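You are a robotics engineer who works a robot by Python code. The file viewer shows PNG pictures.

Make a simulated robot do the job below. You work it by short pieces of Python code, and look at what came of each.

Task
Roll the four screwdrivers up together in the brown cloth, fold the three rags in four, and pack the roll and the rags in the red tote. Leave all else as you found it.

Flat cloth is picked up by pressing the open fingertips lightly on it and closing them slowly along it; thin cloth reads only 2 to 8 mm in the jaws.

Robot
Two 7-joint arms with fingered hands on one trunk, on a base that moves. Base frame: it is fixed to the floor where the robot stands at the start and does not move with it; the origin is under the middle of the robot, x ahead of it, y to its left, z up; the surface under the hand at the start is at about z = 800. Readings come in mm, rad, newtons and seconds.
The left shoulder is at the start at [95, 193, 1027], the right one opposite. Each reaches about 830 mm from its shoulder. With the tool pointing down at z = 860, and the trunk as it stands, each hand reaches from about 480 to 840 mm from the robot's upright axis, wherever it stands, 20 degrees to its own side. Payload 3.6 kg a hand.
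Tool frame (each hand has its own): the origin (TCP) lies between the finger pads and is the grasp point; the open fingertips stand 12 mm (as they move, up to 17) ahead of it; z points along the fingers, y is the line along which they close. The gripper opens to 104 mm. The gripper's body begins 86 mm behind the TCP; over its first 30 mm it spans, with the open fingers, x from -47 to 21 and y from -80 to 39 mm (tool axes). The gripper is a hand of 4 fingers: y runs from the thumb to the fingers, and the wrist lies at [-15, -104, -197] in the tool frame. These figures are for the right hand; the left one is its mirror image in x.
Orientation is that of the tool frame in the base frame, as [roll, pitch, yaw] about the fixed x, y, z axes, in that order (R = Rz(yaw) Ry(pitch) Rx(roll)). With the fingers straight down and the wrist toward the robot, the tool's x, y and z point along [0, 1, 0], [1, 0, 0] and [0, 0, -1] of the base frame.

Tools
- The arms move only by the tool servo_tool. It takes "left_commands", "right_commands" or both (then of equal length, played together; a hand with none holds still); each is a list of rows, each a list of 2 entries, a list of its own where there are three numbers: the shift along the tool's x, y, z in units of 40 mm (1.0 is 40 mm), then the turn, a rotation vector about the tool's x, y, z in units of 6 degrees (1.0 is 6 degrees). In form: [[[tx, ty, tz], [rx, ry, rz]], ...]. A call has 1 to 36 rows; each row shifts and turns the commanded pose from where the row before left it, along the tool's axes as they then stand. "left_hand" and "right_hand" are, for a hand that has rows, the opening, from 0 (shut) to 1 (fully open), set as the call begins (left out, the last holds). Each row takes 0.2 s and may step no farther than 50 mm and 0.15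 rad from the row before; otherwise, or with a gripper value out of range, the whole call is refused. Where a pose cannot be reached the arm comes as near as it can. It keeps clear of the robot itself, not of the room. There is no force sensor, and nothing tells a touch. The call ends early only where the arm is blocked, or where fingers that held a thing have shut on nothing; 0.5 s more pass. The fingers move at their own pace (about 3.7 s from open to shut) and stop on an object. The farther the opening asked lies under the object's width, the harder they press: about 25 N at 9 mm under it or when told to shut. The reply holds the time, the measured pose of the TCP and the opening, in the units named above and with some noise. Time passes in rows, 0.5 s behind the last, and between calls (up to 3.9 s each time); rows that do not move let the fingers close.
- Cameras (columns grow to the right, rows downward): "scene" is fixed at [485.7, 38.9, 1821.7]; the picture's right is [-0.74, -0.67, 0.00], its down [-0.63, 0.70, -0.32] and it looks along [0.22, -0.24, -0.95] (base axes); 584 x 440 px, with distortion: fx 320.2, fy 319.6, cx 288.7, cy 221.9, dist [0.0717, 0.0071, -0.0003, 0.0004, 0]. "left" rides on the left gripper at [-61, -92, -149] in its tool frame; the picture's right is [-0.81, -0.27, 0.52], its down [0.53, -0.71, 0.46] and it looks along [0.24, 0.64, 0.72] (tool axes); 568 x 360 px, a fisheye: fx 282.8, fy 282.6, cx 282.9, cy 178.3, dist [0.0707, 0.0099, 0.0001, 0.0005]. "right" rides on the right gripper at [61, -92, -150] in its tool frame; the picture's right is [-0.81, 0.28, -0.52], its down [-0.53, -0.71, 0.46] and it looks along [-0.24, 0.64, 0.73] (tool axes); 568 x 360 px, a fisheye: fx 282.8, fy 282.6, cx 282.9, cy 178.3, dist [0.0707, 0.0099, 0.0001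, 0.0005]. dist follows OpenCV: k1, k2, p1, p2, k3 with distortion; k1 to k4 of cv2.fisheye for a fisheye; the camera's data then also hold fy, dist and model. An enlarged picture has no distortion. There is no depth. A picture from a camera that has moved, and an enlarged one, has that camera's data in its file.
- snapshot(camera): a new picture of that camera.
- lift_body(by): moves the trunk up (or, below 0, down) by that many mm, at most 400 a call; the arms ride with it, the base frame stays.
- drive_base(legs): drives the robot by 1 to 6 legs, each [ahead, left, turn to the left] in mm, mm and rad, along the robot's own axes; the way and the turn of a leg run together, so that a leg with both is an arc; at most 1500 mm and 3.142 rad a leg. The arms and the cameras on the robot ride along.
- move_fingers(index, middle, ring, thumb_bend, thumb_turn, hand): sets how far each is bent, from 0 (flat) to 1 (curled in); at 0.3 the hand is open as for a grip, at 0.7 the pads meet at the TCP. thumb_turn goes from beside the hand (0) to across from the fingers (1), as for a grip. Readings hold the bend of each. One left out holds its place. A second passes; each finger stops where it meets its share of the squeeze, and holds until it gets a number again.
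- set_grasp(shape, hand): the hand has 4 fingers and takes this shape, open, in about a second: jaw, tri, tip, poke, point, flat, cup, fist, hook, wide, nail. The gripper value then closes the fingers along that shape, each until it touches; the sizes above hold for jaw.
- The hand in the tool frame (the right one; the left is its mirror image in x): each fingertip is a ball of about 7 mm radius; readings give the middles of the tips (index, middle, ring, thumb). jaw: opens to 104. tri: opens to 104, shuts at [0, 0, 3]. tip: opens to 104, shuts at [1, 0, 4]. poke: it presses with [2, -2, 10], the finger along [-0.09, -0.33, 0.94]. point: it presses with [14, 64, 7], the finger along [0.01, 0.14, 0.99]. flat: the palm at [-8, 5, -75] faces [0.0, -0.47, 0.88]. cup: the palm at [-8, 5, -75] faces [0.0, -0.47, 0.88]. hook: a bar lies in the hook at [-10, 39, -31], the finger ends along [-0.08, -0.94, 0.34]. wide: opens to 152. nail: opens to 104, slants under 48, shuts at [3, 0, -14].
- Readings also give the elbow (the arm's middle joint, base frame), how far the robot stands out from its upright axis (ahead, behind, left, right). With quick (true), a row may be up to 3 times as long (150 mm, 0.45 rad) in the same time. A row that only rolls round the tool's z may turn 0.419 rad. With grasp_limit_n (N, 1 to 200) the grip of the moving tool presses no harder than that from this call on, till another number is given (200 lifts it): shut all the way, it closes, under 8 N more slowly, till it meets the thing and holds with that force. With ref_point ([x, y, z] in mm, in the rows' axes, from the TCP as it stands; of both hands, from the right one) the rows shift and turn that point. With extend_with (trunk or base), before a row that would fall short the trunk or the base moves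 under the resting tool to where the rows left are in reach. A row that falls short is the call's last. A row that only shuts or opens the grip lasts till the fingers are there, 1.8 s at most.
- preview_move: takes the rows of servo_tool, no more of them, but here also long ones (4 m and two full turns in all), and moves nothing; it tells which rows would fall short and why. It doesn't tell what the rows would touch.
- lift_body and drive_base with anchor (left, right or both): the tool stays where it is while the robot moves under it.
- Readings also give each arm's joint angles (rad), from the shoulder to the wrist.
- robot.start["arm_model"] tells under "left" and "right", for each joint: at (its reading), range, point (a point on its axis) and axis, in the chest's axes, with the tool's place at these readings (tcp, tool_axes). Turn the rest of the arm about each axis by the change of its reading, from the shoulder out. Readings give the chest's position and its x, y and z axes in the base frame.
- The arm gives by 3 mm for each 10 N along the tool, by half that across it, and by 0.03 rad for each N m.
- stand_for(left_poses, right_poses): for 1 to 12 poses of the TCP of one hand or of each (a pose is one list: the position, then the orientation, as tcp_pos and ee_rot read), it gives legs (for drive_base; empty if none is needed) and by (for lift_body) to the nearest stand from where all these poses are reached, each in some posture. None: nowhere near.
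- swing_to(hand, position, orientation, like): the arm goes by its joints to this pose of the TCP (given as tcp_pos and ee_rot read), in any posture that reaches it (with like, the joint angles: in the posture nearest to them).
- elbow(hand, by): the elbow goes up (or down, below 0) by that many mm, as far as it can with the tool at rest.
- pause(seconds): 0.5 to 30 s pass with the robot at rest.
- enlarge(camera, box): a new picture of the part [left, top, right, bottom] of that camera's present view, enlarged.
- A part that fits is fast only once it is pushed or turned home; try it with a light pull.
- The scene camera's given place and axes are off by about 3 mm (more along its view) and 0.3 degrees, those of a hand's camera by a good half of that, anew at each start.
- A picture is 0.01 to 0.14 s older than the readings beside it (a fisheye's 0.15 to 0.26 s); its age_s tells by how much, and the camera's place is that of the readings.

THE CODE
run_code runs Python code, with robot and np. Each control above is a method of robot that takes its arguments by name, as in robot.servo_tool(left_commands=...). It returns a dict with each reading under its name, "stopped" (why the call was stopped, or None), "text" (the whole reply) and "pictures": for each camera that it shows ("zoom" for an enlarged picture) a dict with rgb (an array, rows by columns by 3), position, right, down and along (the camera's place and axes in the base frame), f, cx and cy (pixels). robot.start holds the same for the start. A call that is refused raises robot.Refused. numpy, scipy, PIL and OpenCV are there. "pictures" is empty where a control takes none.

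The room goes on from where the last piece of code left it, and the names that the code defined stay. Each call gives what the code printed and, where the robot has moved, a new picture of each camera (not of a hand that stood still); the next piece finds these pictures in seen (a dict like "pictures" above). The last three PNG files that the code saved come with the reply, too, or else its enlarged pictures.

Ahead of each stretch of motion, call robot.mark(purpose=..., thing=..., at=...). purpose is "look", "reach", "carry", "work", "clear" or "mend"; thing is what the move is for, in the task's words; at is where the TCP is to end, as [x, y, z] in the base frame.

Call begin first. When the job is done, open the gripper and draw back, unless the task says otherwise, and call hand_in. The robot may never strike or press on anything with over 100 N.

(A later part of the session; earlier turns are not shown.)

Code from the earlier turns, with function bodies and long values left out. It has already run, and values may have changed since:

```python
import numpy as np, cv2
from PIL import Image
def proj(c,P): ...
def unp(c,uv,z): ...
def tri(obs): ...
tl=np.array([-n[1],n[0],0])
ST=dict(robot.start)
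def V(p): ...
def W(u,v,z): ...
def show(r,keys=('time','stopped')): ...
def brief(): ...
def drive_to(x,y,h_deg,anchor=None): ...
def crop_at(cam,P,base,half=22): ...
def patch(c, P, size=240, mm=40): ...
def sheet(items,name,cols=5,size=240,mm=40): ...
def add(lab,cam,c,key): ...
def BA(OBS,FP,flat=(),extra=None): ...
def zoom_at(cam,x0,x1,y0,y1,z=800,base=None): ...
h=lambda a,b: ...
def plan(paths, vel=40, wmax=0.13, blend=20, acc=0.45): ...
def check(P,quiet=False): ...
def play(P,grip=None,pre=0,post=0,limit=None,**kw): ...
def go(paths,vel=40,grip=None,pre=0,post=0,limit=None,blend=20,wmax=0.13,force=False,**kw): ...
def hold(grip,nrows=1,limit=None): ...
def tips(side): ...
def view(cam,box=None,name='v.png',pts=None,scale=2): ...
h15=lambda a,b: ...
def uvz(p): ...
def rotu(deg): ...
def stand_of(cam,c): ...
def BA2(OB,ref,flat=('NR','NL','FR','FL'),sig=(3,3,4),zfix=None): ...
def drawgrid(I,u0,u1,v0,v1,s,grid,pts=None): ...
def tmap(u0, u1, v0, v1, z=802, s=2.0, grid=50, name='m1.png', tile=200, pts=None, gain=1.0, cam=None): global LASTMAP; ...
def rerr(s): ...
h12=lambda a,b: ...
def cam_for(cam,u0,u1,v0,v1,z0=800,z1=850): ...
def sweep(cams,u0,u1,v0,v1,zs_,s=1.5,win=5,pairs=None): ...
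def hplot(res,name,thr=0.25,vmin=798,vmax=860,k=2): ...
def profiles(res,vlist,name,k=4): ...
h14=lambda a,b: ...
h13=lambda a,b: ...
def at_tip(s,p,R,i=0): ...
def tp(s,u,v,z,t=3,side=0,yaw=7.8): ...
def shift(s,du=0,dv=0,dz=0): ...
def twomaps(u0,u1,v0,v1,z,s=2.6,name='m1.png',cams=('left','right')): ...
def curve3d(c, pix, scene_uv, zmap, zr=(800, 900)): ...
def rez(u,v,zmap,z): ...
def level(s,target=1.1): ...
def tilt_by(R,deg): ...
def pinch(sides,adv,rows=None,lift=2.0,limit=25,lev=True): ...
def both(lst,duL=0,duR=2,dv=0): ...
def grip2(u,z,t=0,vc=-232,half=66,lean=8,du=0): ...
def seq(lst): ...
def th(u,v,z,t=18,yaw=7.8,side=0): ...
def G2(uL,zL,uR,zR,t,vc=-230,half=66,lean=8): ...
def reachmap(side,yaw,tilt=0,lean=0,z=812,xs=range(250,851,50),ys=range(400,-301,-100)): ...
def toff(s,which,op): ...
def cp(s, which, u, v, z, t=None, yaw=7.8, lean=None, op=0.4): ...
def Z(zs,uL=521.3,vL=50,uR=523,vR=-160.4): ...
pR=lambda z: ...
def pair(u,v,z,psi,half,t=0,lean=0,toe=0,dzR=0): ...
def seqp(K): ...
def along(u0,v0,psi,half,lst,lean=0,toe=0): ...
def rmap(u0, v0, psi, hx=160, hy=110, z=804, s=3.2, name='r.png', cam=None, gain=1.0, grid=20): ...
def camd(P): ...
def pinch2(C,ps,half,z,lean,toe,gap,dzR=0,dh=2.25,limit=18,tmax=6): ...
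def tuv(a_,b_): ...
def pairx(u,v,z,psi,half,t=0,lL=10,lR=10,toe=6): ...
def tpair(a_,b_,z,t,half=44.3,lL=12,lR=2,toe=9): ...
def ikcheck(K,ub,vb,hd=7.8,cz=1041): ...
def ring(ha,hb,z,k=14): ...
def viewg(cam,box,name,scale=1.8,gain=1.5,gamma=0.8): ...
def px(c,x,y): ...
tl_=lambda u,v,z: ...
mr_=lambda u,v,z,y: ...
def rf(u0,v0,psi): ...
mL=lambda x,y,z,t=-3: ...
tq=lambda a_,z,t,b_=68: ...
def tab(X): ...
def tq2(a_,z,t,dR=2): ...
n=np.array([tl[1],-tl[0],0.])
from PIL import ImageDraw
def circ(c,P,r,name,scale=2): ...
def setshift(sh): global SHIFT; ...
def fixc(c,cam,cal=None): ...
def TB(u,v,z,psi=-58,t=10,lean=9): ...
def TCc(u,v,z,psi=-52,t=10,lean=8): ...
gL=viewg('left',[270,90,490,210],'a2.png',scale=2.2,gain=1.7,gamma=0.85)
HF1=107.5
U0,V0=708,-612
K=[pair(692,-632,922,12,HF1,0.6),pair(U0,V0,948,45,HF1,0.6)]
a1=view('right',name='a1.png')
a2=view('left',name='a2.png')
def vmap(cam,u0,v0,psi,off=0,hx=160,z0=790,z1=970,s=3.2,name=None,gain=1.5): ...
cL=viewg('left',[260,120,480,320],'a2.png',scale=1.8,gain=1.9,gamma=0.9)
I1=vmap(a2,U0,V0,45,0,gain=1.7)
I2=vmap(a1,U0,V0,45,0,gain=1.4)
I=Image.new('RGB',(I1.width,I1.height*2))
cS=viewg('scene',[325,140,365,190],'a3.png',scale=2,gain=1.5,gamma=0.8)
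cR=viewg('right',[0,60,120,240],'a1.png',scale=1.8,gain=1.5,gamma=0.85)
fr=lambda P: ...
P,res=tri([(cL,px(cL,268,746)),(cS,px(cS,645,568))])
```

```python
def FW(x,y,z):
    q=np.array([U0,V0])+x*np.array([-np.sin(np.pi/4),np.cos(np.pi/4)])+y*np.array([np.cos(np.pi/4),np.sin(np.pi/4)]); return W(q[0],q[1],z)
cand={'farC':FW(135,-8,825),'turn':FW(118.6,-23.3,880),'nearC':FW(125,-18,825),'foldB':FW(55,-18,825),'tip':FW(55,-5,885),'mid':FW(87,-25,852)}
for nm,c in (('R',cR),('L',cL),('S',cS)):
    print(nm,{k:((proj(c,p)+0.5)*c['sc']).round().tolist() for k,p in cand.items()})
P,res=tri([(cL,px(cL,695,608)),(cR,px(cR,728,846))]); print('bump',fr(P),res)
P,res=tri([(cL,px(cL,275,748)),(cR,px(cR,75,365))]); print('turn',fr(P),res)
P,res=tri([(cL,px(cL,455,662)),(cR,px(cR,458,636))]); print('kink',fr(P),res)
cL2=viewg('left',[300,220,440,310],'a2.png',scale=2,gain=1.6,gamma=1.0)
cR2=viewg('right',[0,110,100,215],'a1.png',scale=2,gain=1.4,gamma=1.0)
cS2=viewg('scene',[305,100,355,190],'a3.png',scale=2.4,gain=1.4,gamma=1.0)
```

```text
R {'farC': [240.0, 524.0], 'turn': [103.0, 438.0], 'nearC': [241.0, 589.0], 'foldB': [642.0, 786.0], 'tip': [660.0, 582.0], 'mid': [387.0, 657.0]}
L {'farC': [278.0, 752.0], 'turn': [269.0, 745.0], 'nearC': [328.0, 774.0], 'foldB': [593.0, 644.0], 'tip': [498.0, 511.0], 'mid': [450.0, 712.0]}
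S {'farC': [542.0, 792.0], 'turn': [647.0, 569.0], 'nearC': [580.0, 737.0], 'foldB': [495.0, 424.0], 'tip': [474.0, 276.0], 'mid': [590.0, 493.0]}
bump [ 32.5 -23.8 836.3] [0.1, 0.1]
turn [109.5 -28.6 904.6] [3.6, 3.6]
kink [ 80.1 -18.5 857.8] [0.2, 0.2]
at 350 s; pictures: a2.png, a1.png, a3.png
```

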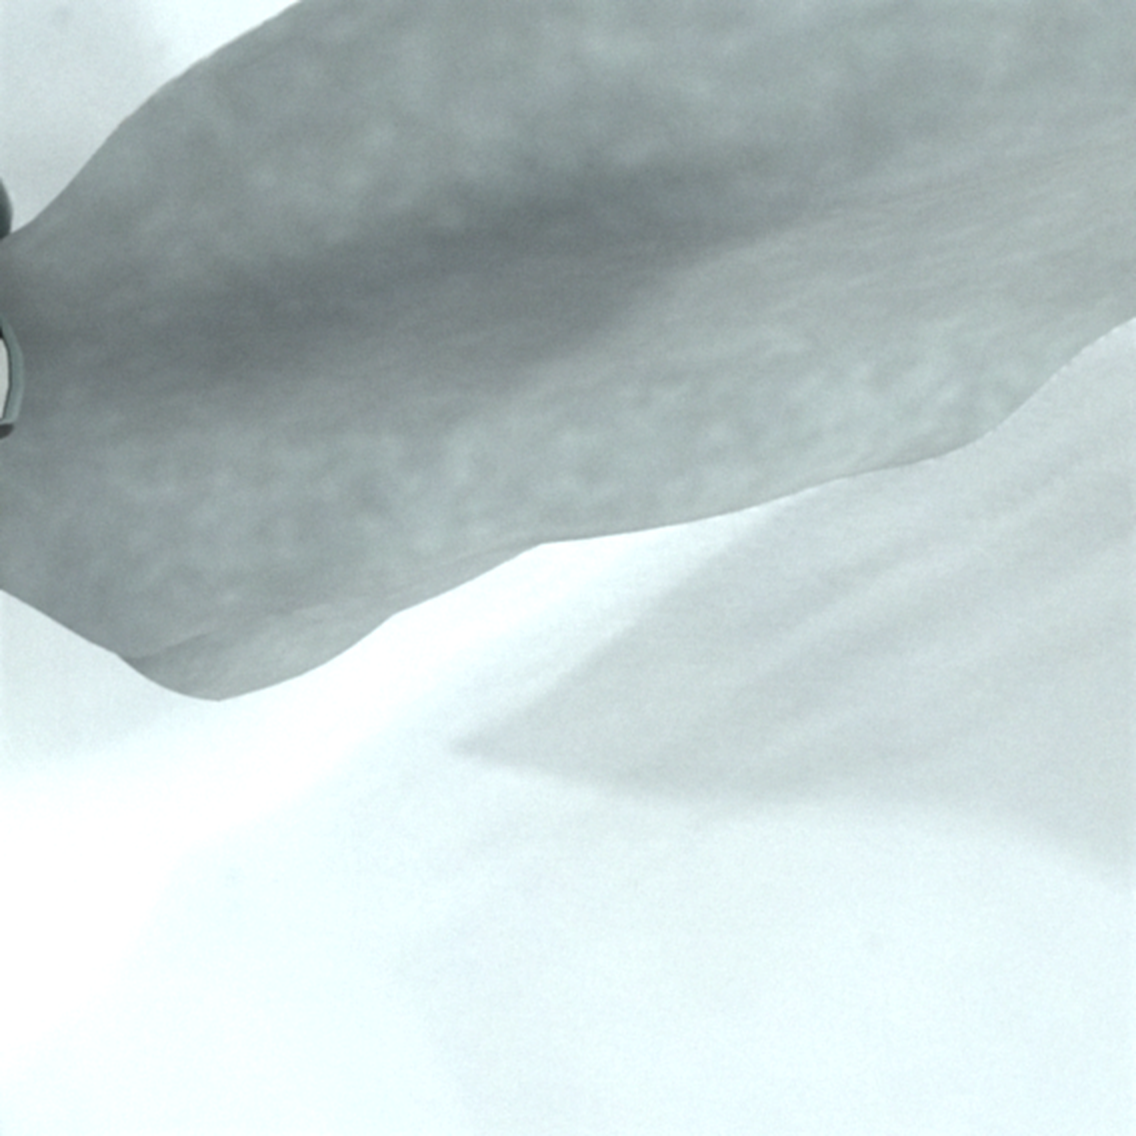

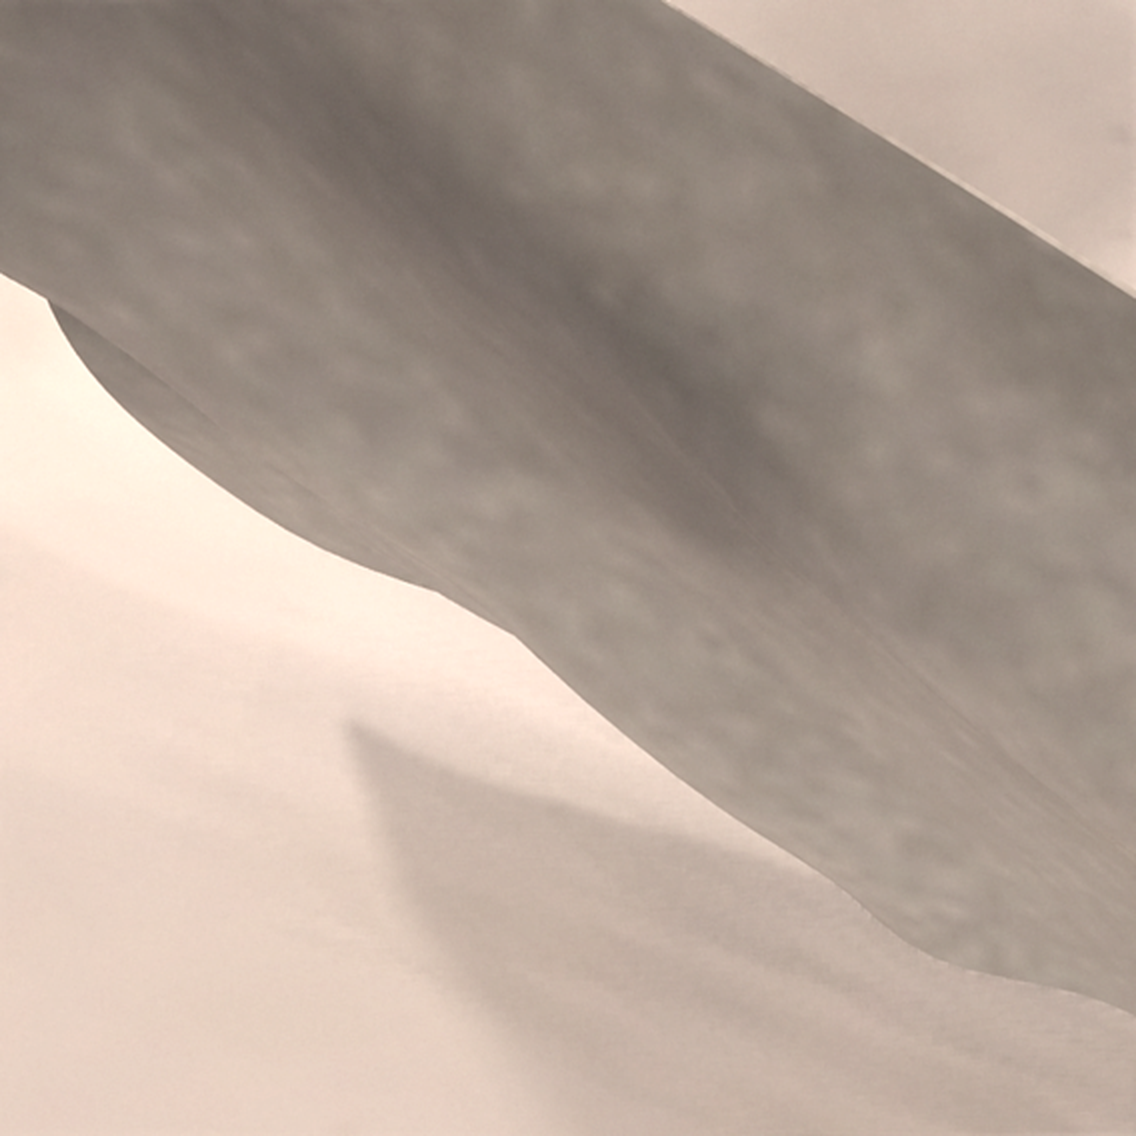

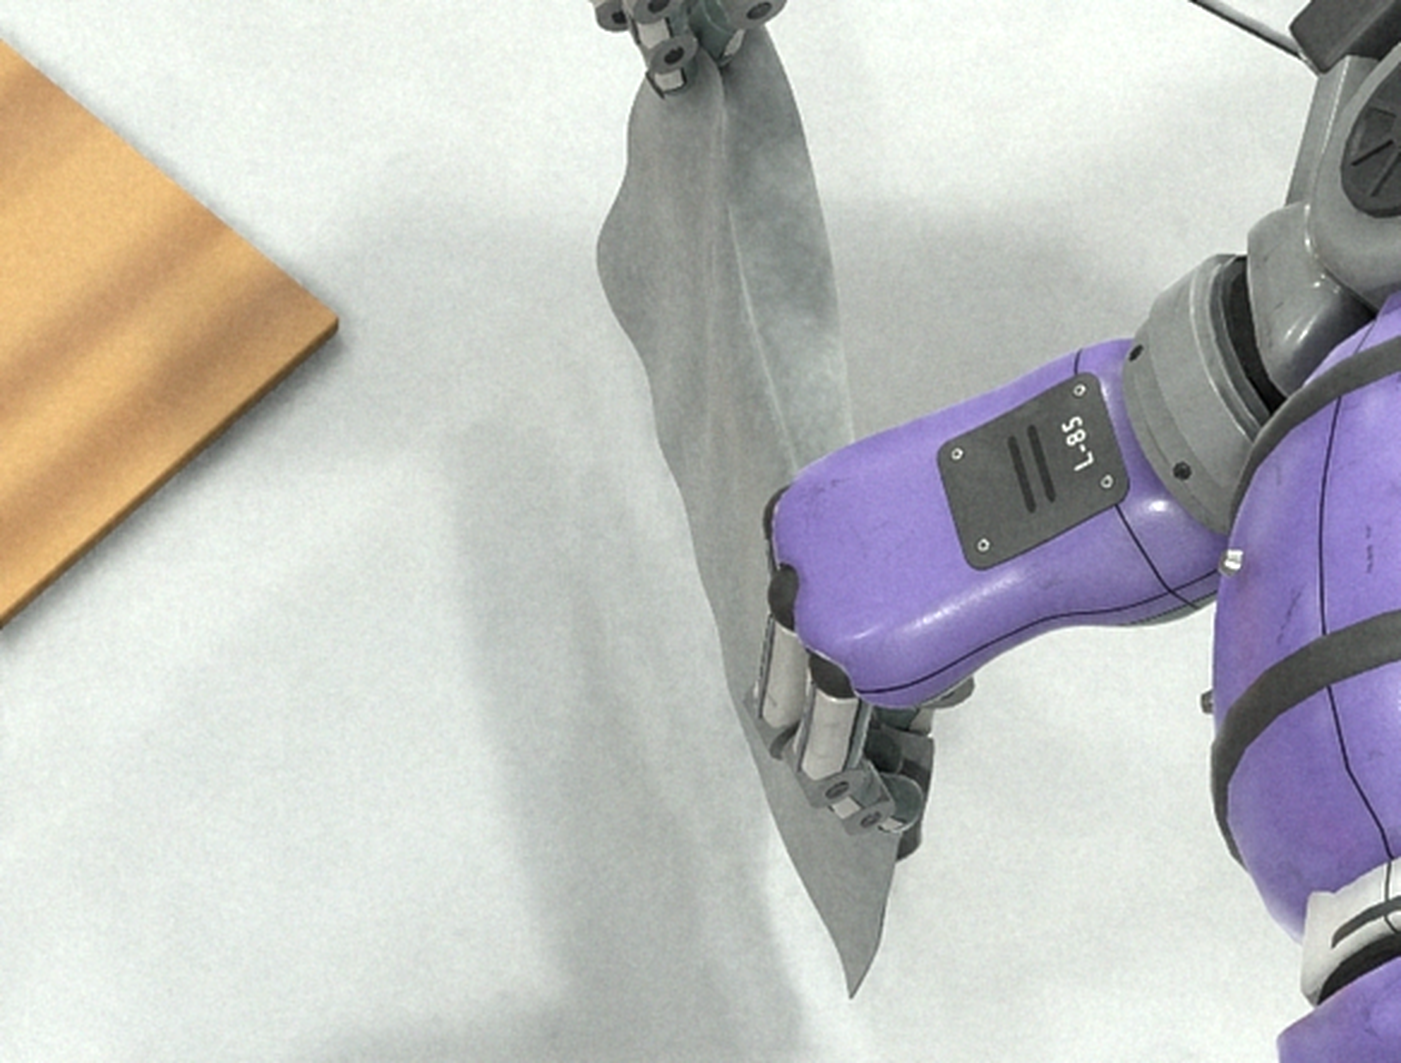

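```python
seq=[55,55,0,55,55,0,0,0]
K=along(U0,V0,45,HF1,[(s_,948,0.6) for s_ in seq])
robot.mark(purpose='work',thing='grey rag',at=[float(x) for x in K[-1]['right'][0]])
r=play(seqp(K),quick=True)
print(ST['left_finger_gap'],ST['right_finger_gap'],ST['time'])
a1=view('right',name='a1.png'); a2=view('left',name='a2.png'); cS2=viewg('scene',[305,100,365,190],'a3.png',scale=2,gain=1.4,gamma=1.0)
```

```text
0.0 0.0 352.9
at 354 s; pictures: scene, a1.png, a2.png, a3.png
```

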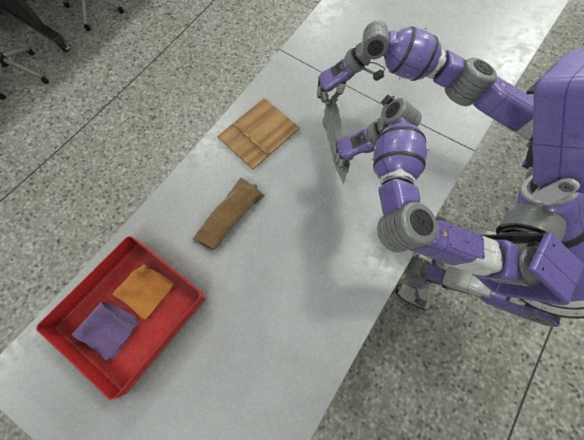

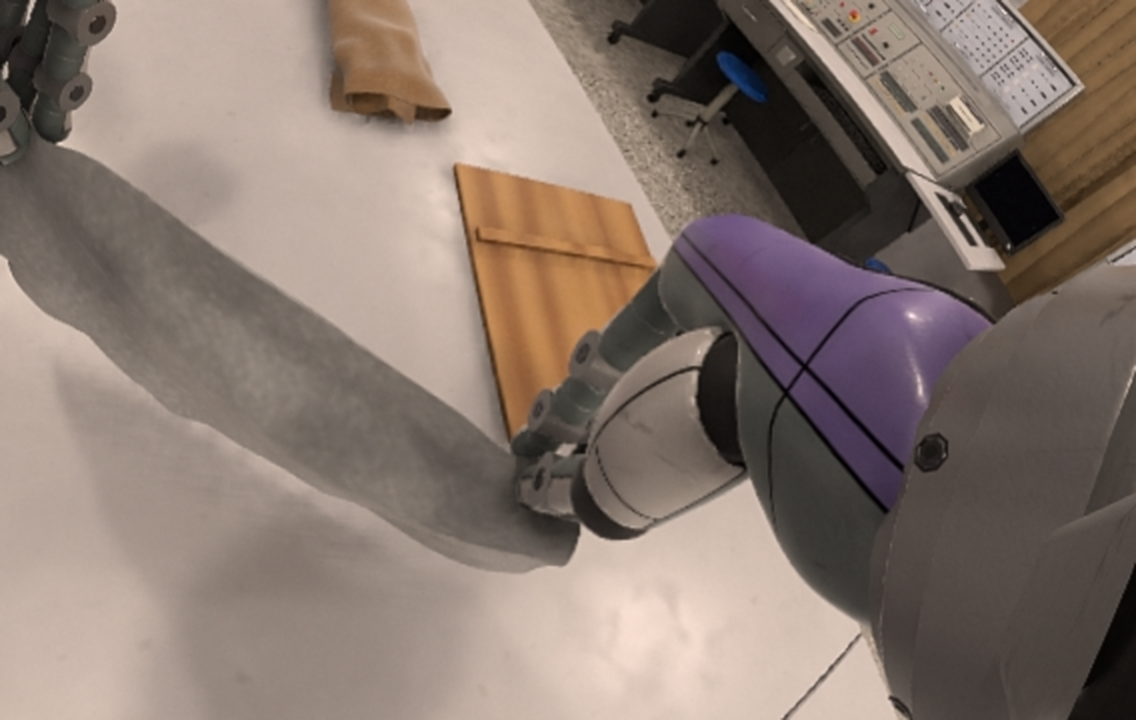

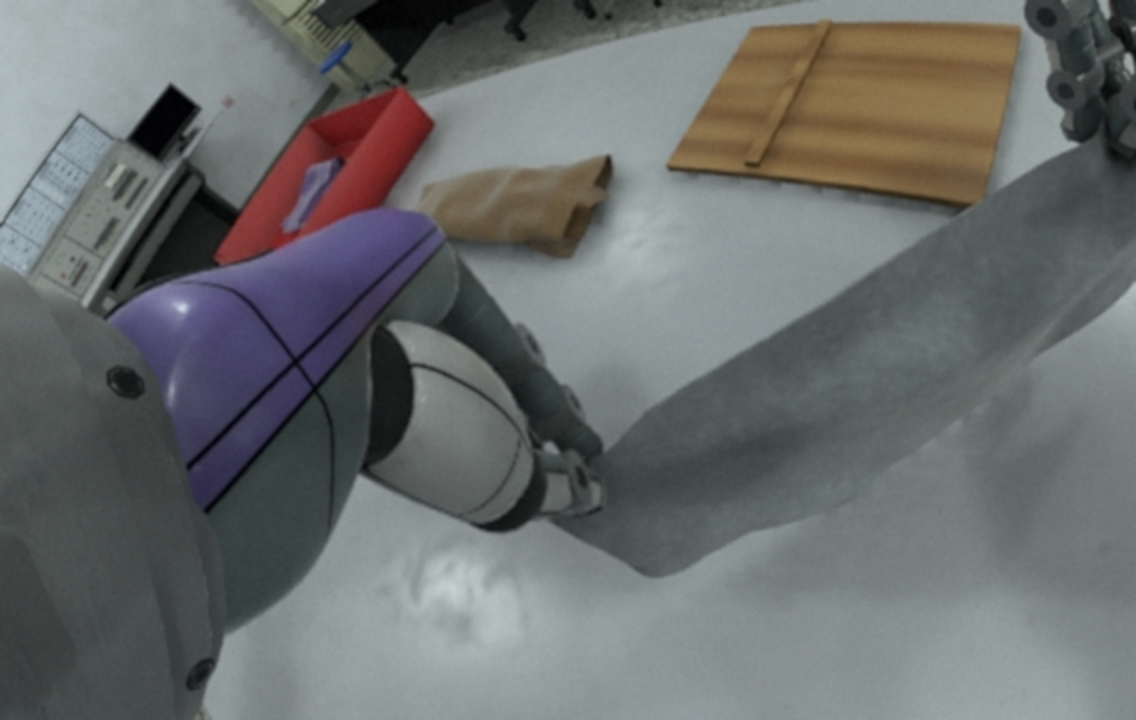

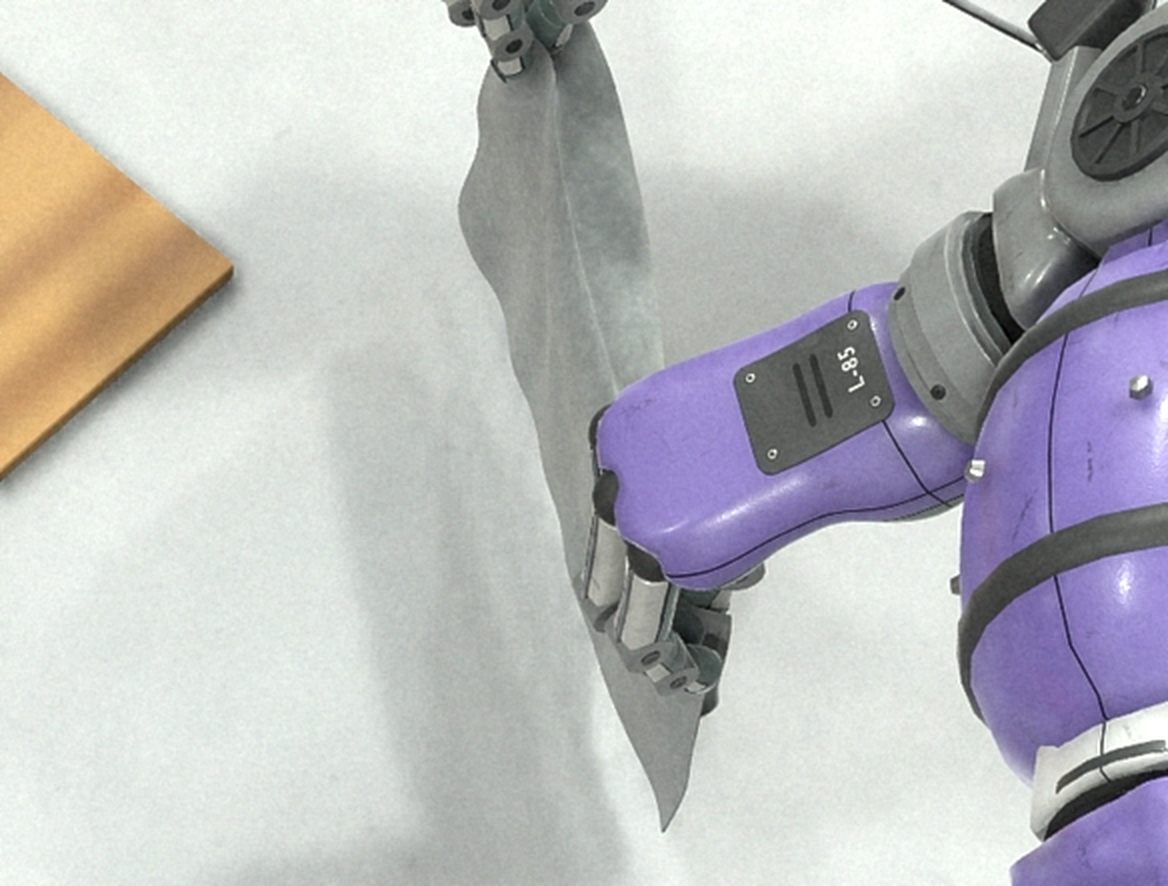

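```python
A=gL['rgb'][250:420,140:500].astype(float)
B=np.clip((A-25)*2.2,0,255).astype(np.uint8)
Image.fromarray(B).resize((1440,680),Image.LANCZOS).save('a1.png')
c=viewg('left',[330,245,400,295],'a2.png',scale=2,gain=1.9,gamma=1.0)
c=viewg('right',[45,160,115,220],'a3.png',scale=2,gain=1.6,gamma=1.0)
```

```text
at 355 s; pictures: a1.png, a2.png, a3.png
```

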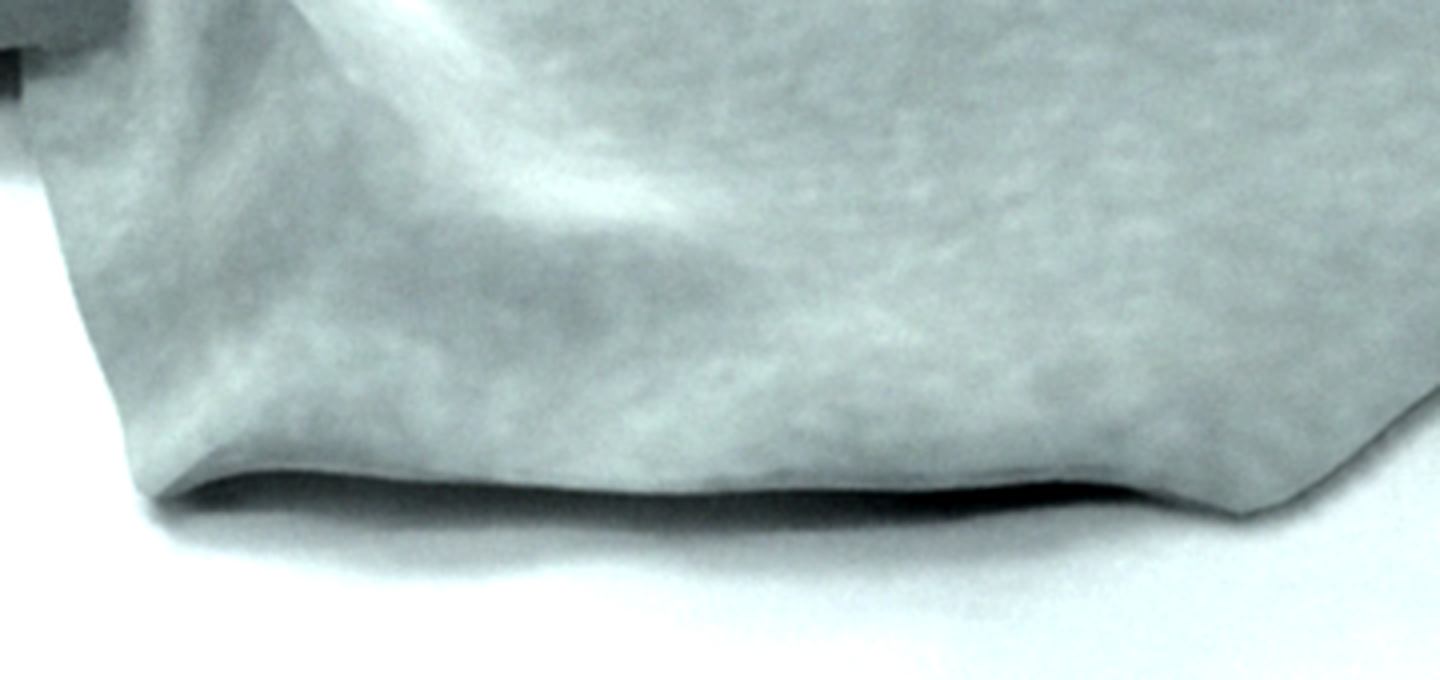

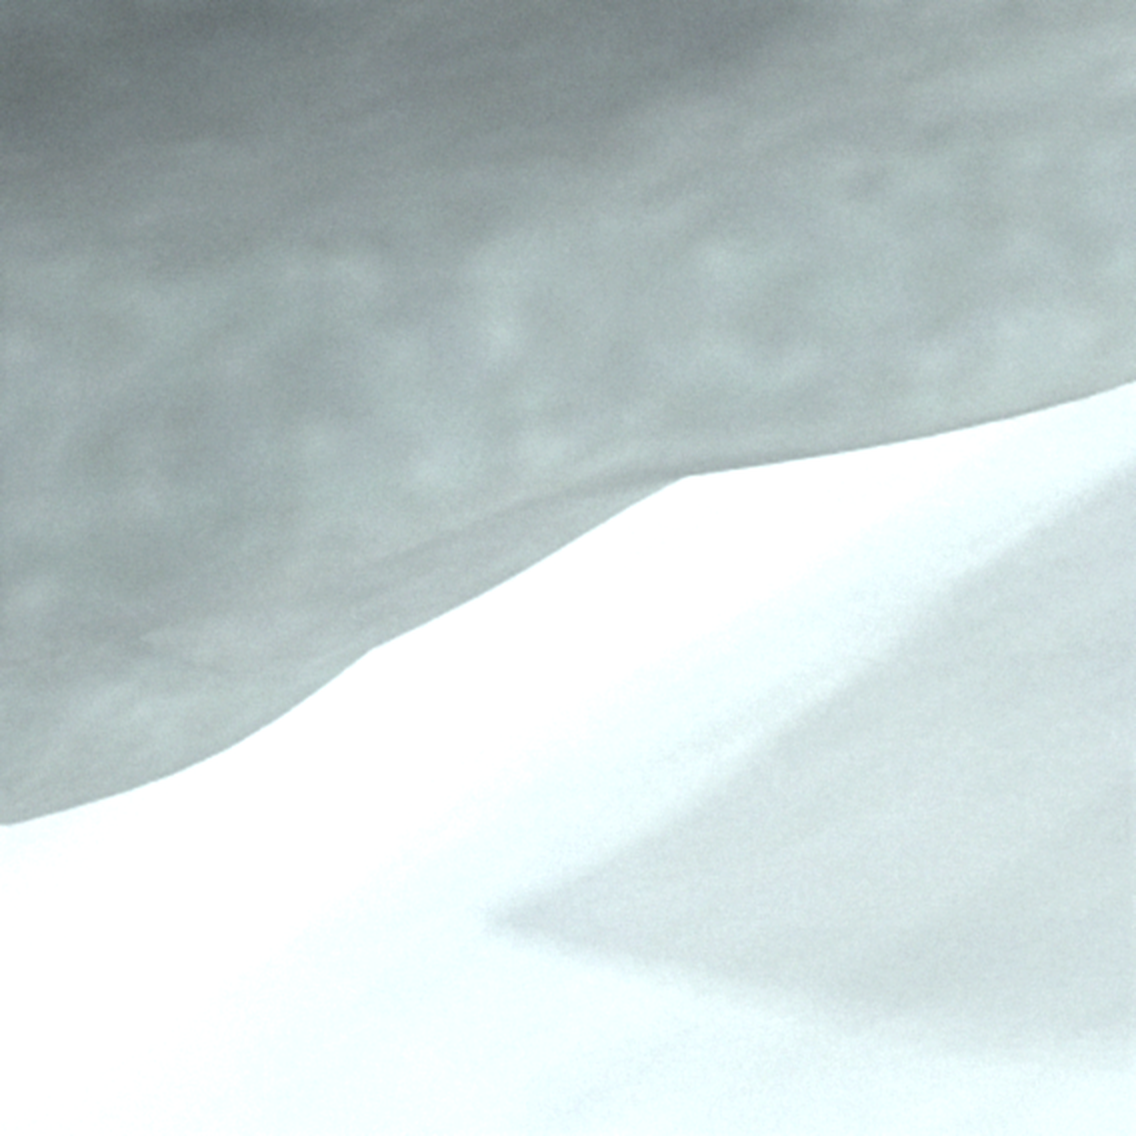

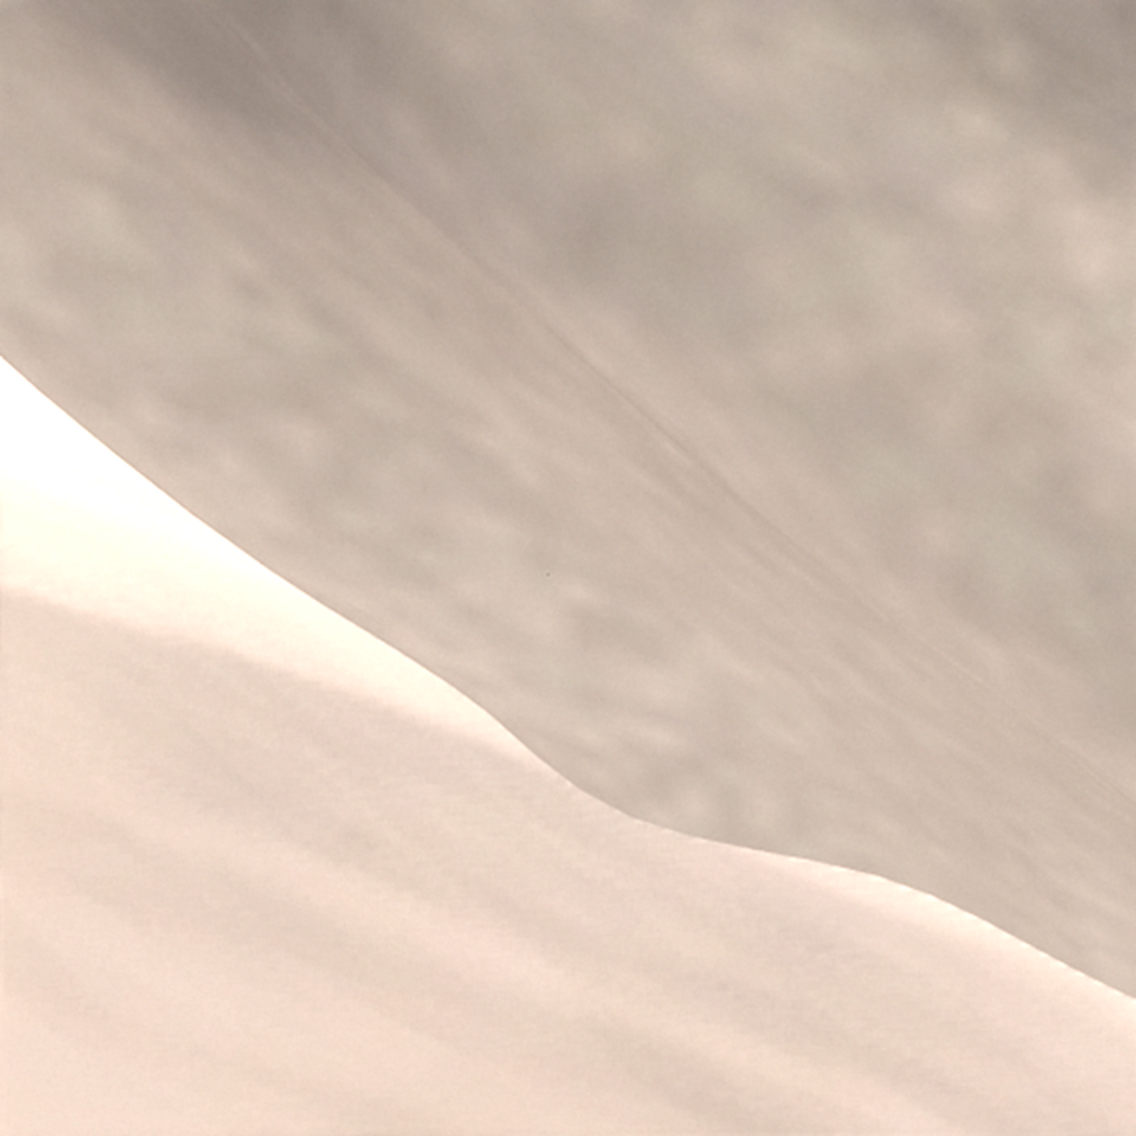

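```python
K=along(U0,V0,45,HF1,[(6,927,4),(58,899,7),(114,859,11),(148,824,14)])
robot.mark(purpose='work',thing='grey rag',at=[float(x) for x in K[-1]['right'][0]])
P=plan(seqp(K),[20,22,22,16],blend=16); ok=check(P)
K2=along(U0,V0,45,HF1,[(148,824,14),(160,825,14),(174,832,13)])
print([uvz(k['left'][0]) for k in K2])
if ok:
    r=play(P); brief()
    a1=view('right',name='a1.png'); a2=view('left',name='a2.png'); tmap(470,830,-850,-490,z=804,s=2.6,name='m1.png',gain=1.25)
```

```text
11 rows: every row is in reach
[array([ 527.3, -640.6,  824. ]), array([ 518.8, -649.1,  825. ]), array([ 508.9, -659. ,  832. ])]
left p [ 609.7 -563.9  825.7] uv 527.5 -641.4 err [ 0.3 -0.8  1.7] rot 0.16 gap 0.0 q [2.524, 0.051, -1.974, 1.951, 1.292, -1.88, 2.613] el [500.0, -413.0, 1116.0]
right p [ 780.1 -693.7  824.3] uv 678.7 -793.2 err [-0.6 -0.6  0.3] rot 0.35 gap 0.0 q [1.895, 0.899, -1.255, 1.658, 1.445, -0.771, -0.079] el [494.0, -1021.0, 972.0]
t 357.7 base [133.8, -648.0, 0.147] chest [211.7, -637.9, 1041.6]
at 358 s; pictures: scene, right, left, a1.png, a2.png, m1.png
```

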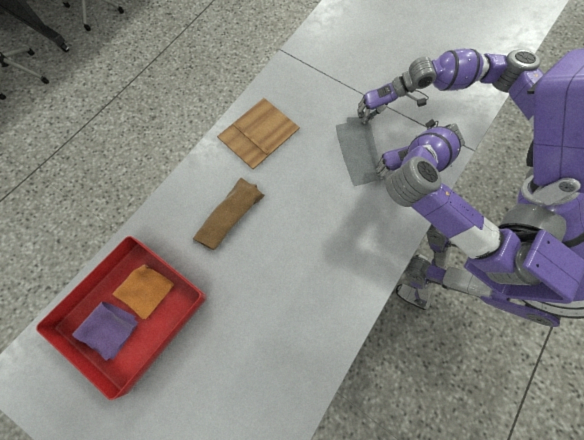

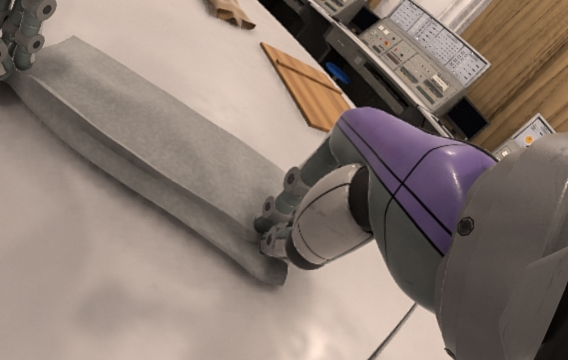

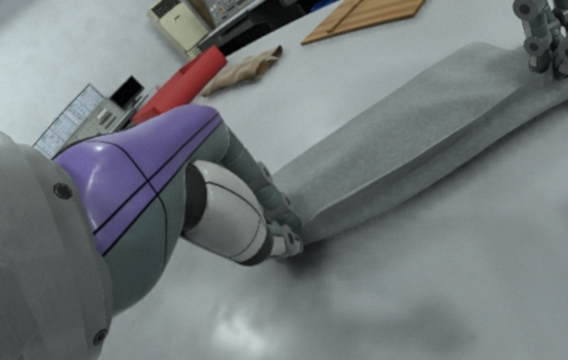

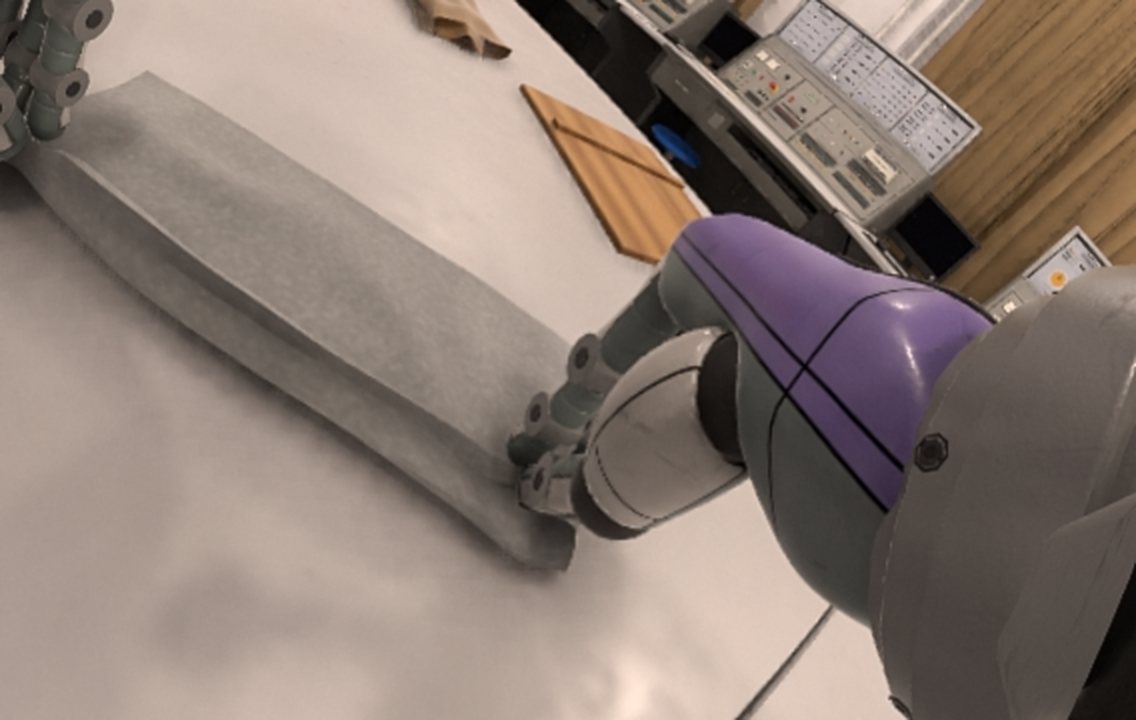

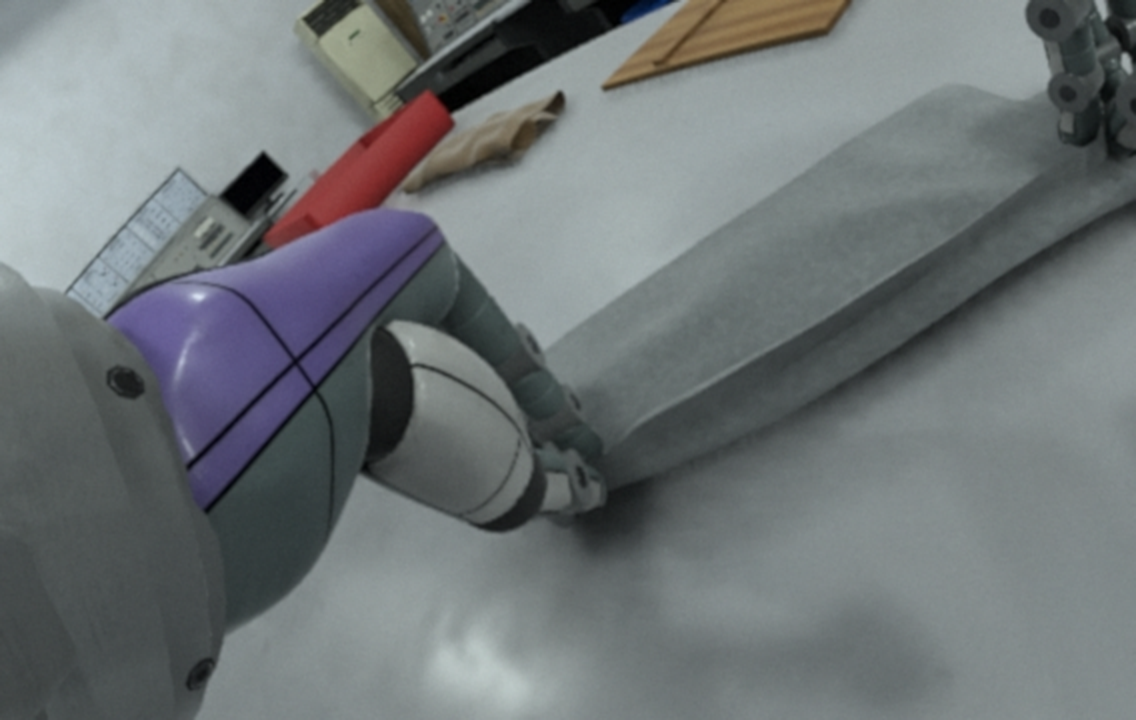

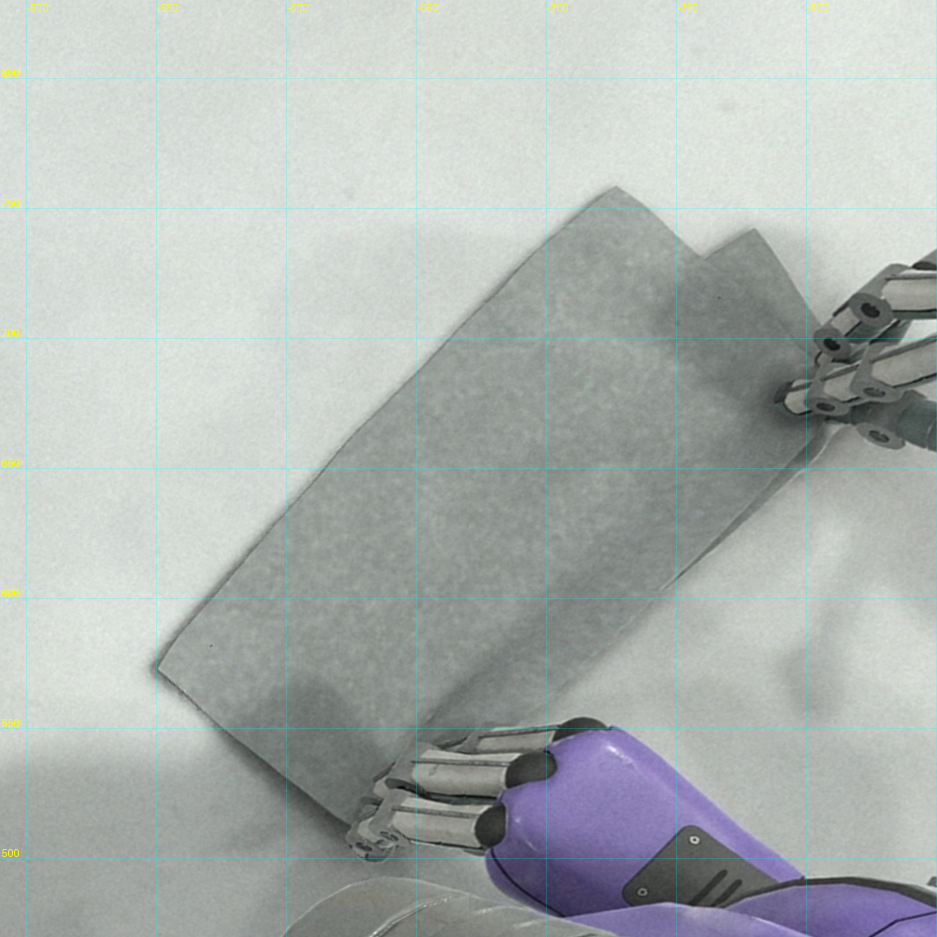

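```python
brief()
CF=(655,-665)
rmap(*CF,45,hx=180,hy=120,z=804,s=3.0,name='m1.png',gain=1.3)
cR=view('right',name=None); cL=view('left',name=None)
rmap(*CF,45,hx=180,hy=120,z=804,s=3.0,name='m2.png',cam=cR,gain=1.3)
rmap(*CF,45,hx=180,hy=120,z=804,s=3.0,name='m3.png',cam=cL,gain=1.7)
```

```text
left p [ 609.7 -563.9  825.7] uv 527.5 -641.4 err [ 0.3 -0.8  1.7] rot 0.16 gap 0.0 q [2.524, 0.051, -1.974, 1.951, 1.292, -1.88, 2.613] el [500.0, -413.0, 1116.0]
right p [ 780.1 -693.7  824.3] uv 678.7 -793.2 err [-0.6 -0.6  0.3] rot 0.35 gap 0.0 q [1.895, 0.899, -1.255, 1.658, 1.445, -0.771, -0.079] el [494.0, -1021.0, 972.0]
t 357.7 base [133.8, -648.0, 0.147] chest [211.7, -637.9, 1041.6]
at 358 s; pictures: m1.png, m2.png, m3.png
```

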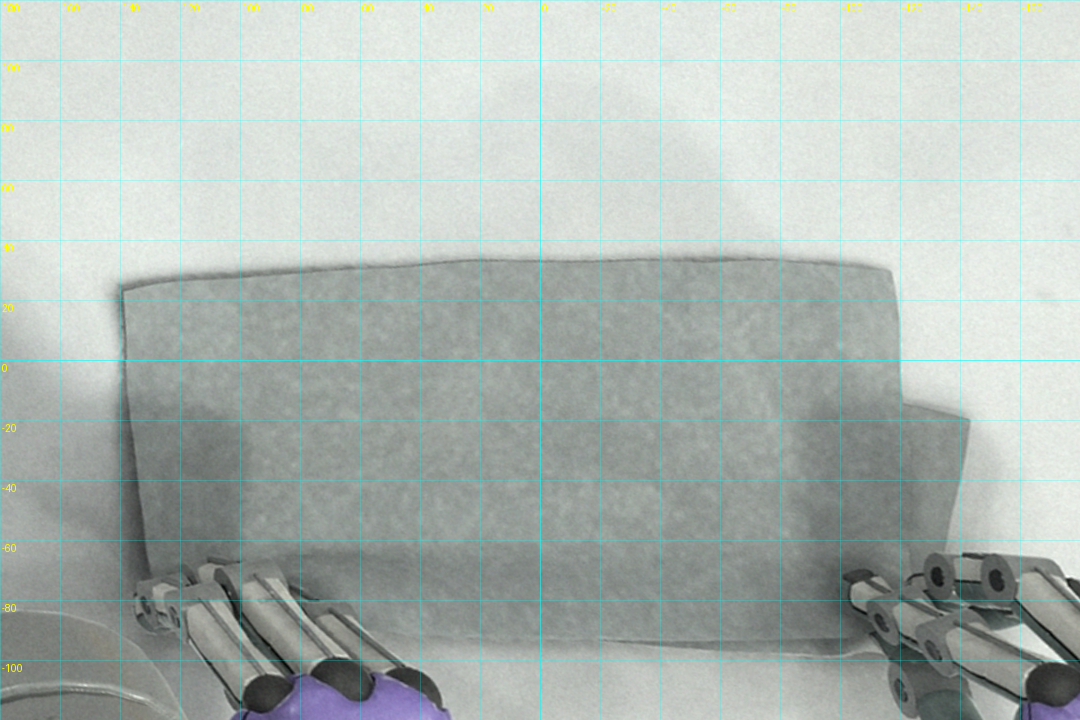

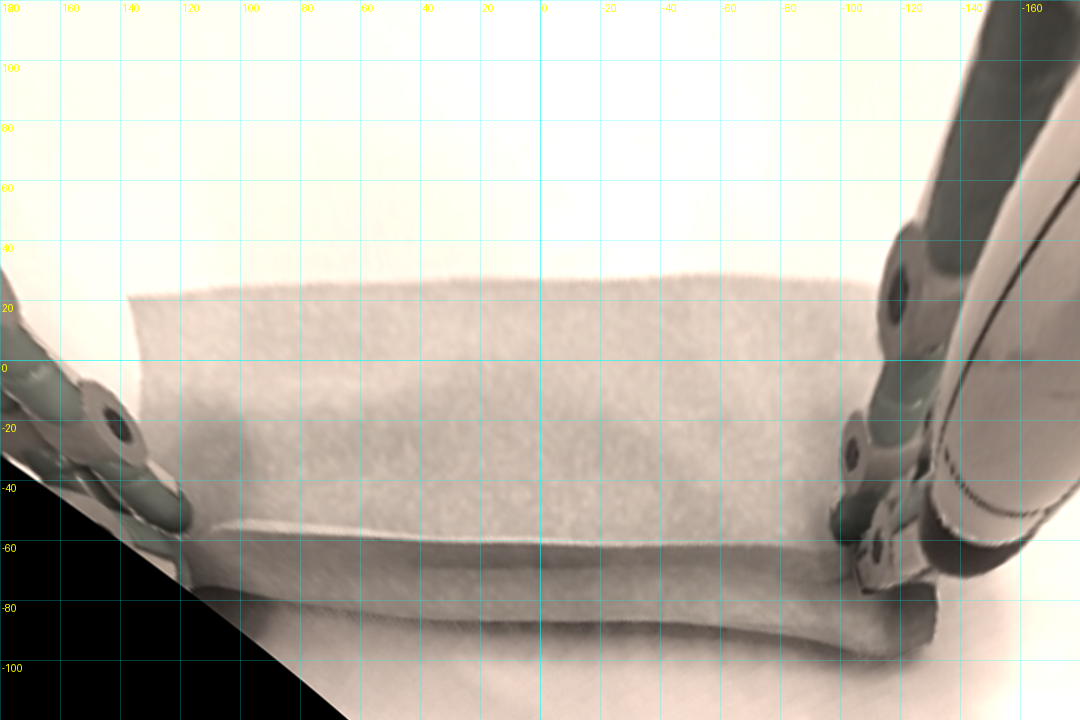

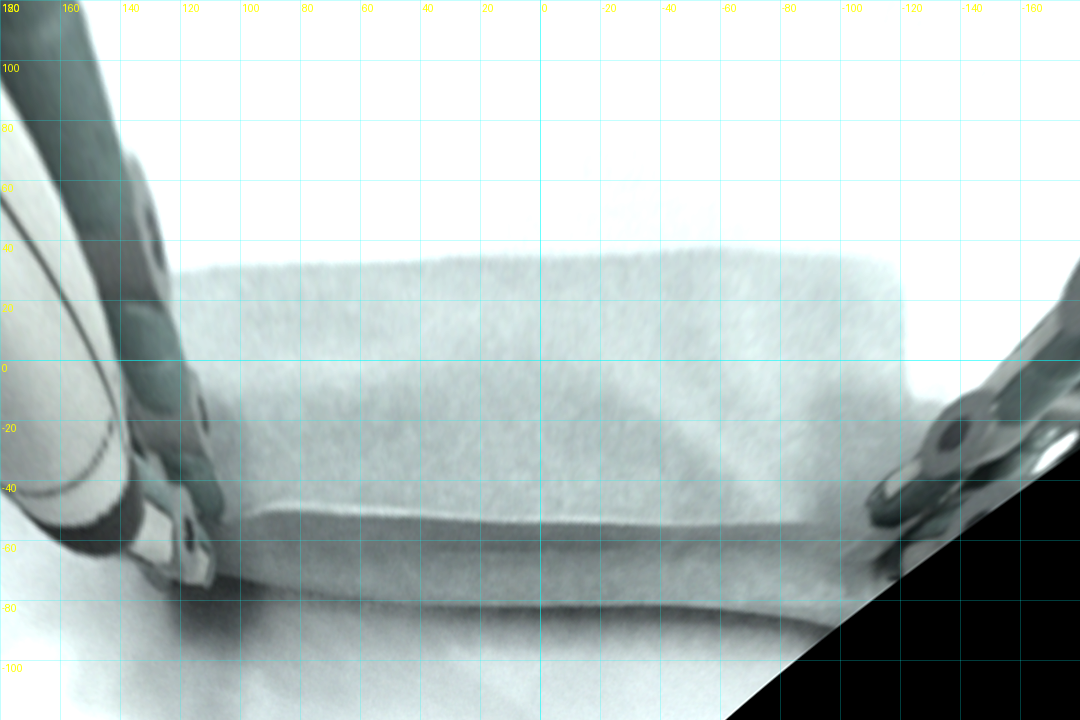

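```python
f=rf(*CF,45)
CH=f(10,3); HFc=112; psc=43.7
K=along(U0,V0,45,HF1,[(152,826,14),(154,852,11)])+[pair(*f(8,-25),852,psc,HFc,4),pair(*CH,836,psc,HFc,1)]
robot.mark(purpose='mend',thing='grey rag',at=[float(x) for x in pair(*CH,810,psc,HFc)['right'][0]])
P=plan(seqp(K),[3,16,28,22],blend=14); ok=check(P); print([uvz(p) for p,R in P['left']])
if ok:
    r=play(P,grip={'left':0.33,'right':0.33},pre=1); brief()
    cR=view('right',name=None); cL=view('left',name=None)
    rmap(*CF,45,hx=180,hy=120,z=802,s=3.0,name='m1.png',gain=1.3)
    rmap(*CF,45,hx=180,hy=120,z=802,s=3.0,name='m2.png',cam=cR,gain=1.3)
    rmap(*CF,45,hx=180,hy=120,z=802,s=3.0,name='m3.png',cam=cL,gain=1.7)
```

```text
7 rows: every row is in reach
[array([ 526.2, -641.7,  826.5]), array([ 524.4, -643.6,  834. ]), array([ 524.8, -642.2,  849.4]), array([ 538.3, -621.1,  852. ]), array([ 553.3, -598.1,  851.1]), array([ 565.9, -582.7,  841.9]), array([ 572.7, -574.8,  836. ])]
left p [ 645.4 -492.5  836.7] uv 572.6 -575.5 err [ 0.  -0.7  0.7] rot 0.12 gap 33.6 q [2.543, 0.4, -1.941, 1.948, 1.265, -1.667, 2.272] el [468.0, -309.0, 1118.0]
right p [ 819.8 -631.7  836.2] uv 726.5 -737.1 err [-0.9 -0.5  0.2] rot 0.18 gap 33.1 q [2.075, 0.538, -1.33, 1.262, 1.452, -1.038, -0.066] el [553.0, -920.0, 999.0]
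t 360.6 base [133.8, -648.1, 0.147] chest [212.0, -638.1, 1041.2]
at 361 s; pictures: scene, right, left, m1.png, m2.png, m3.png
```

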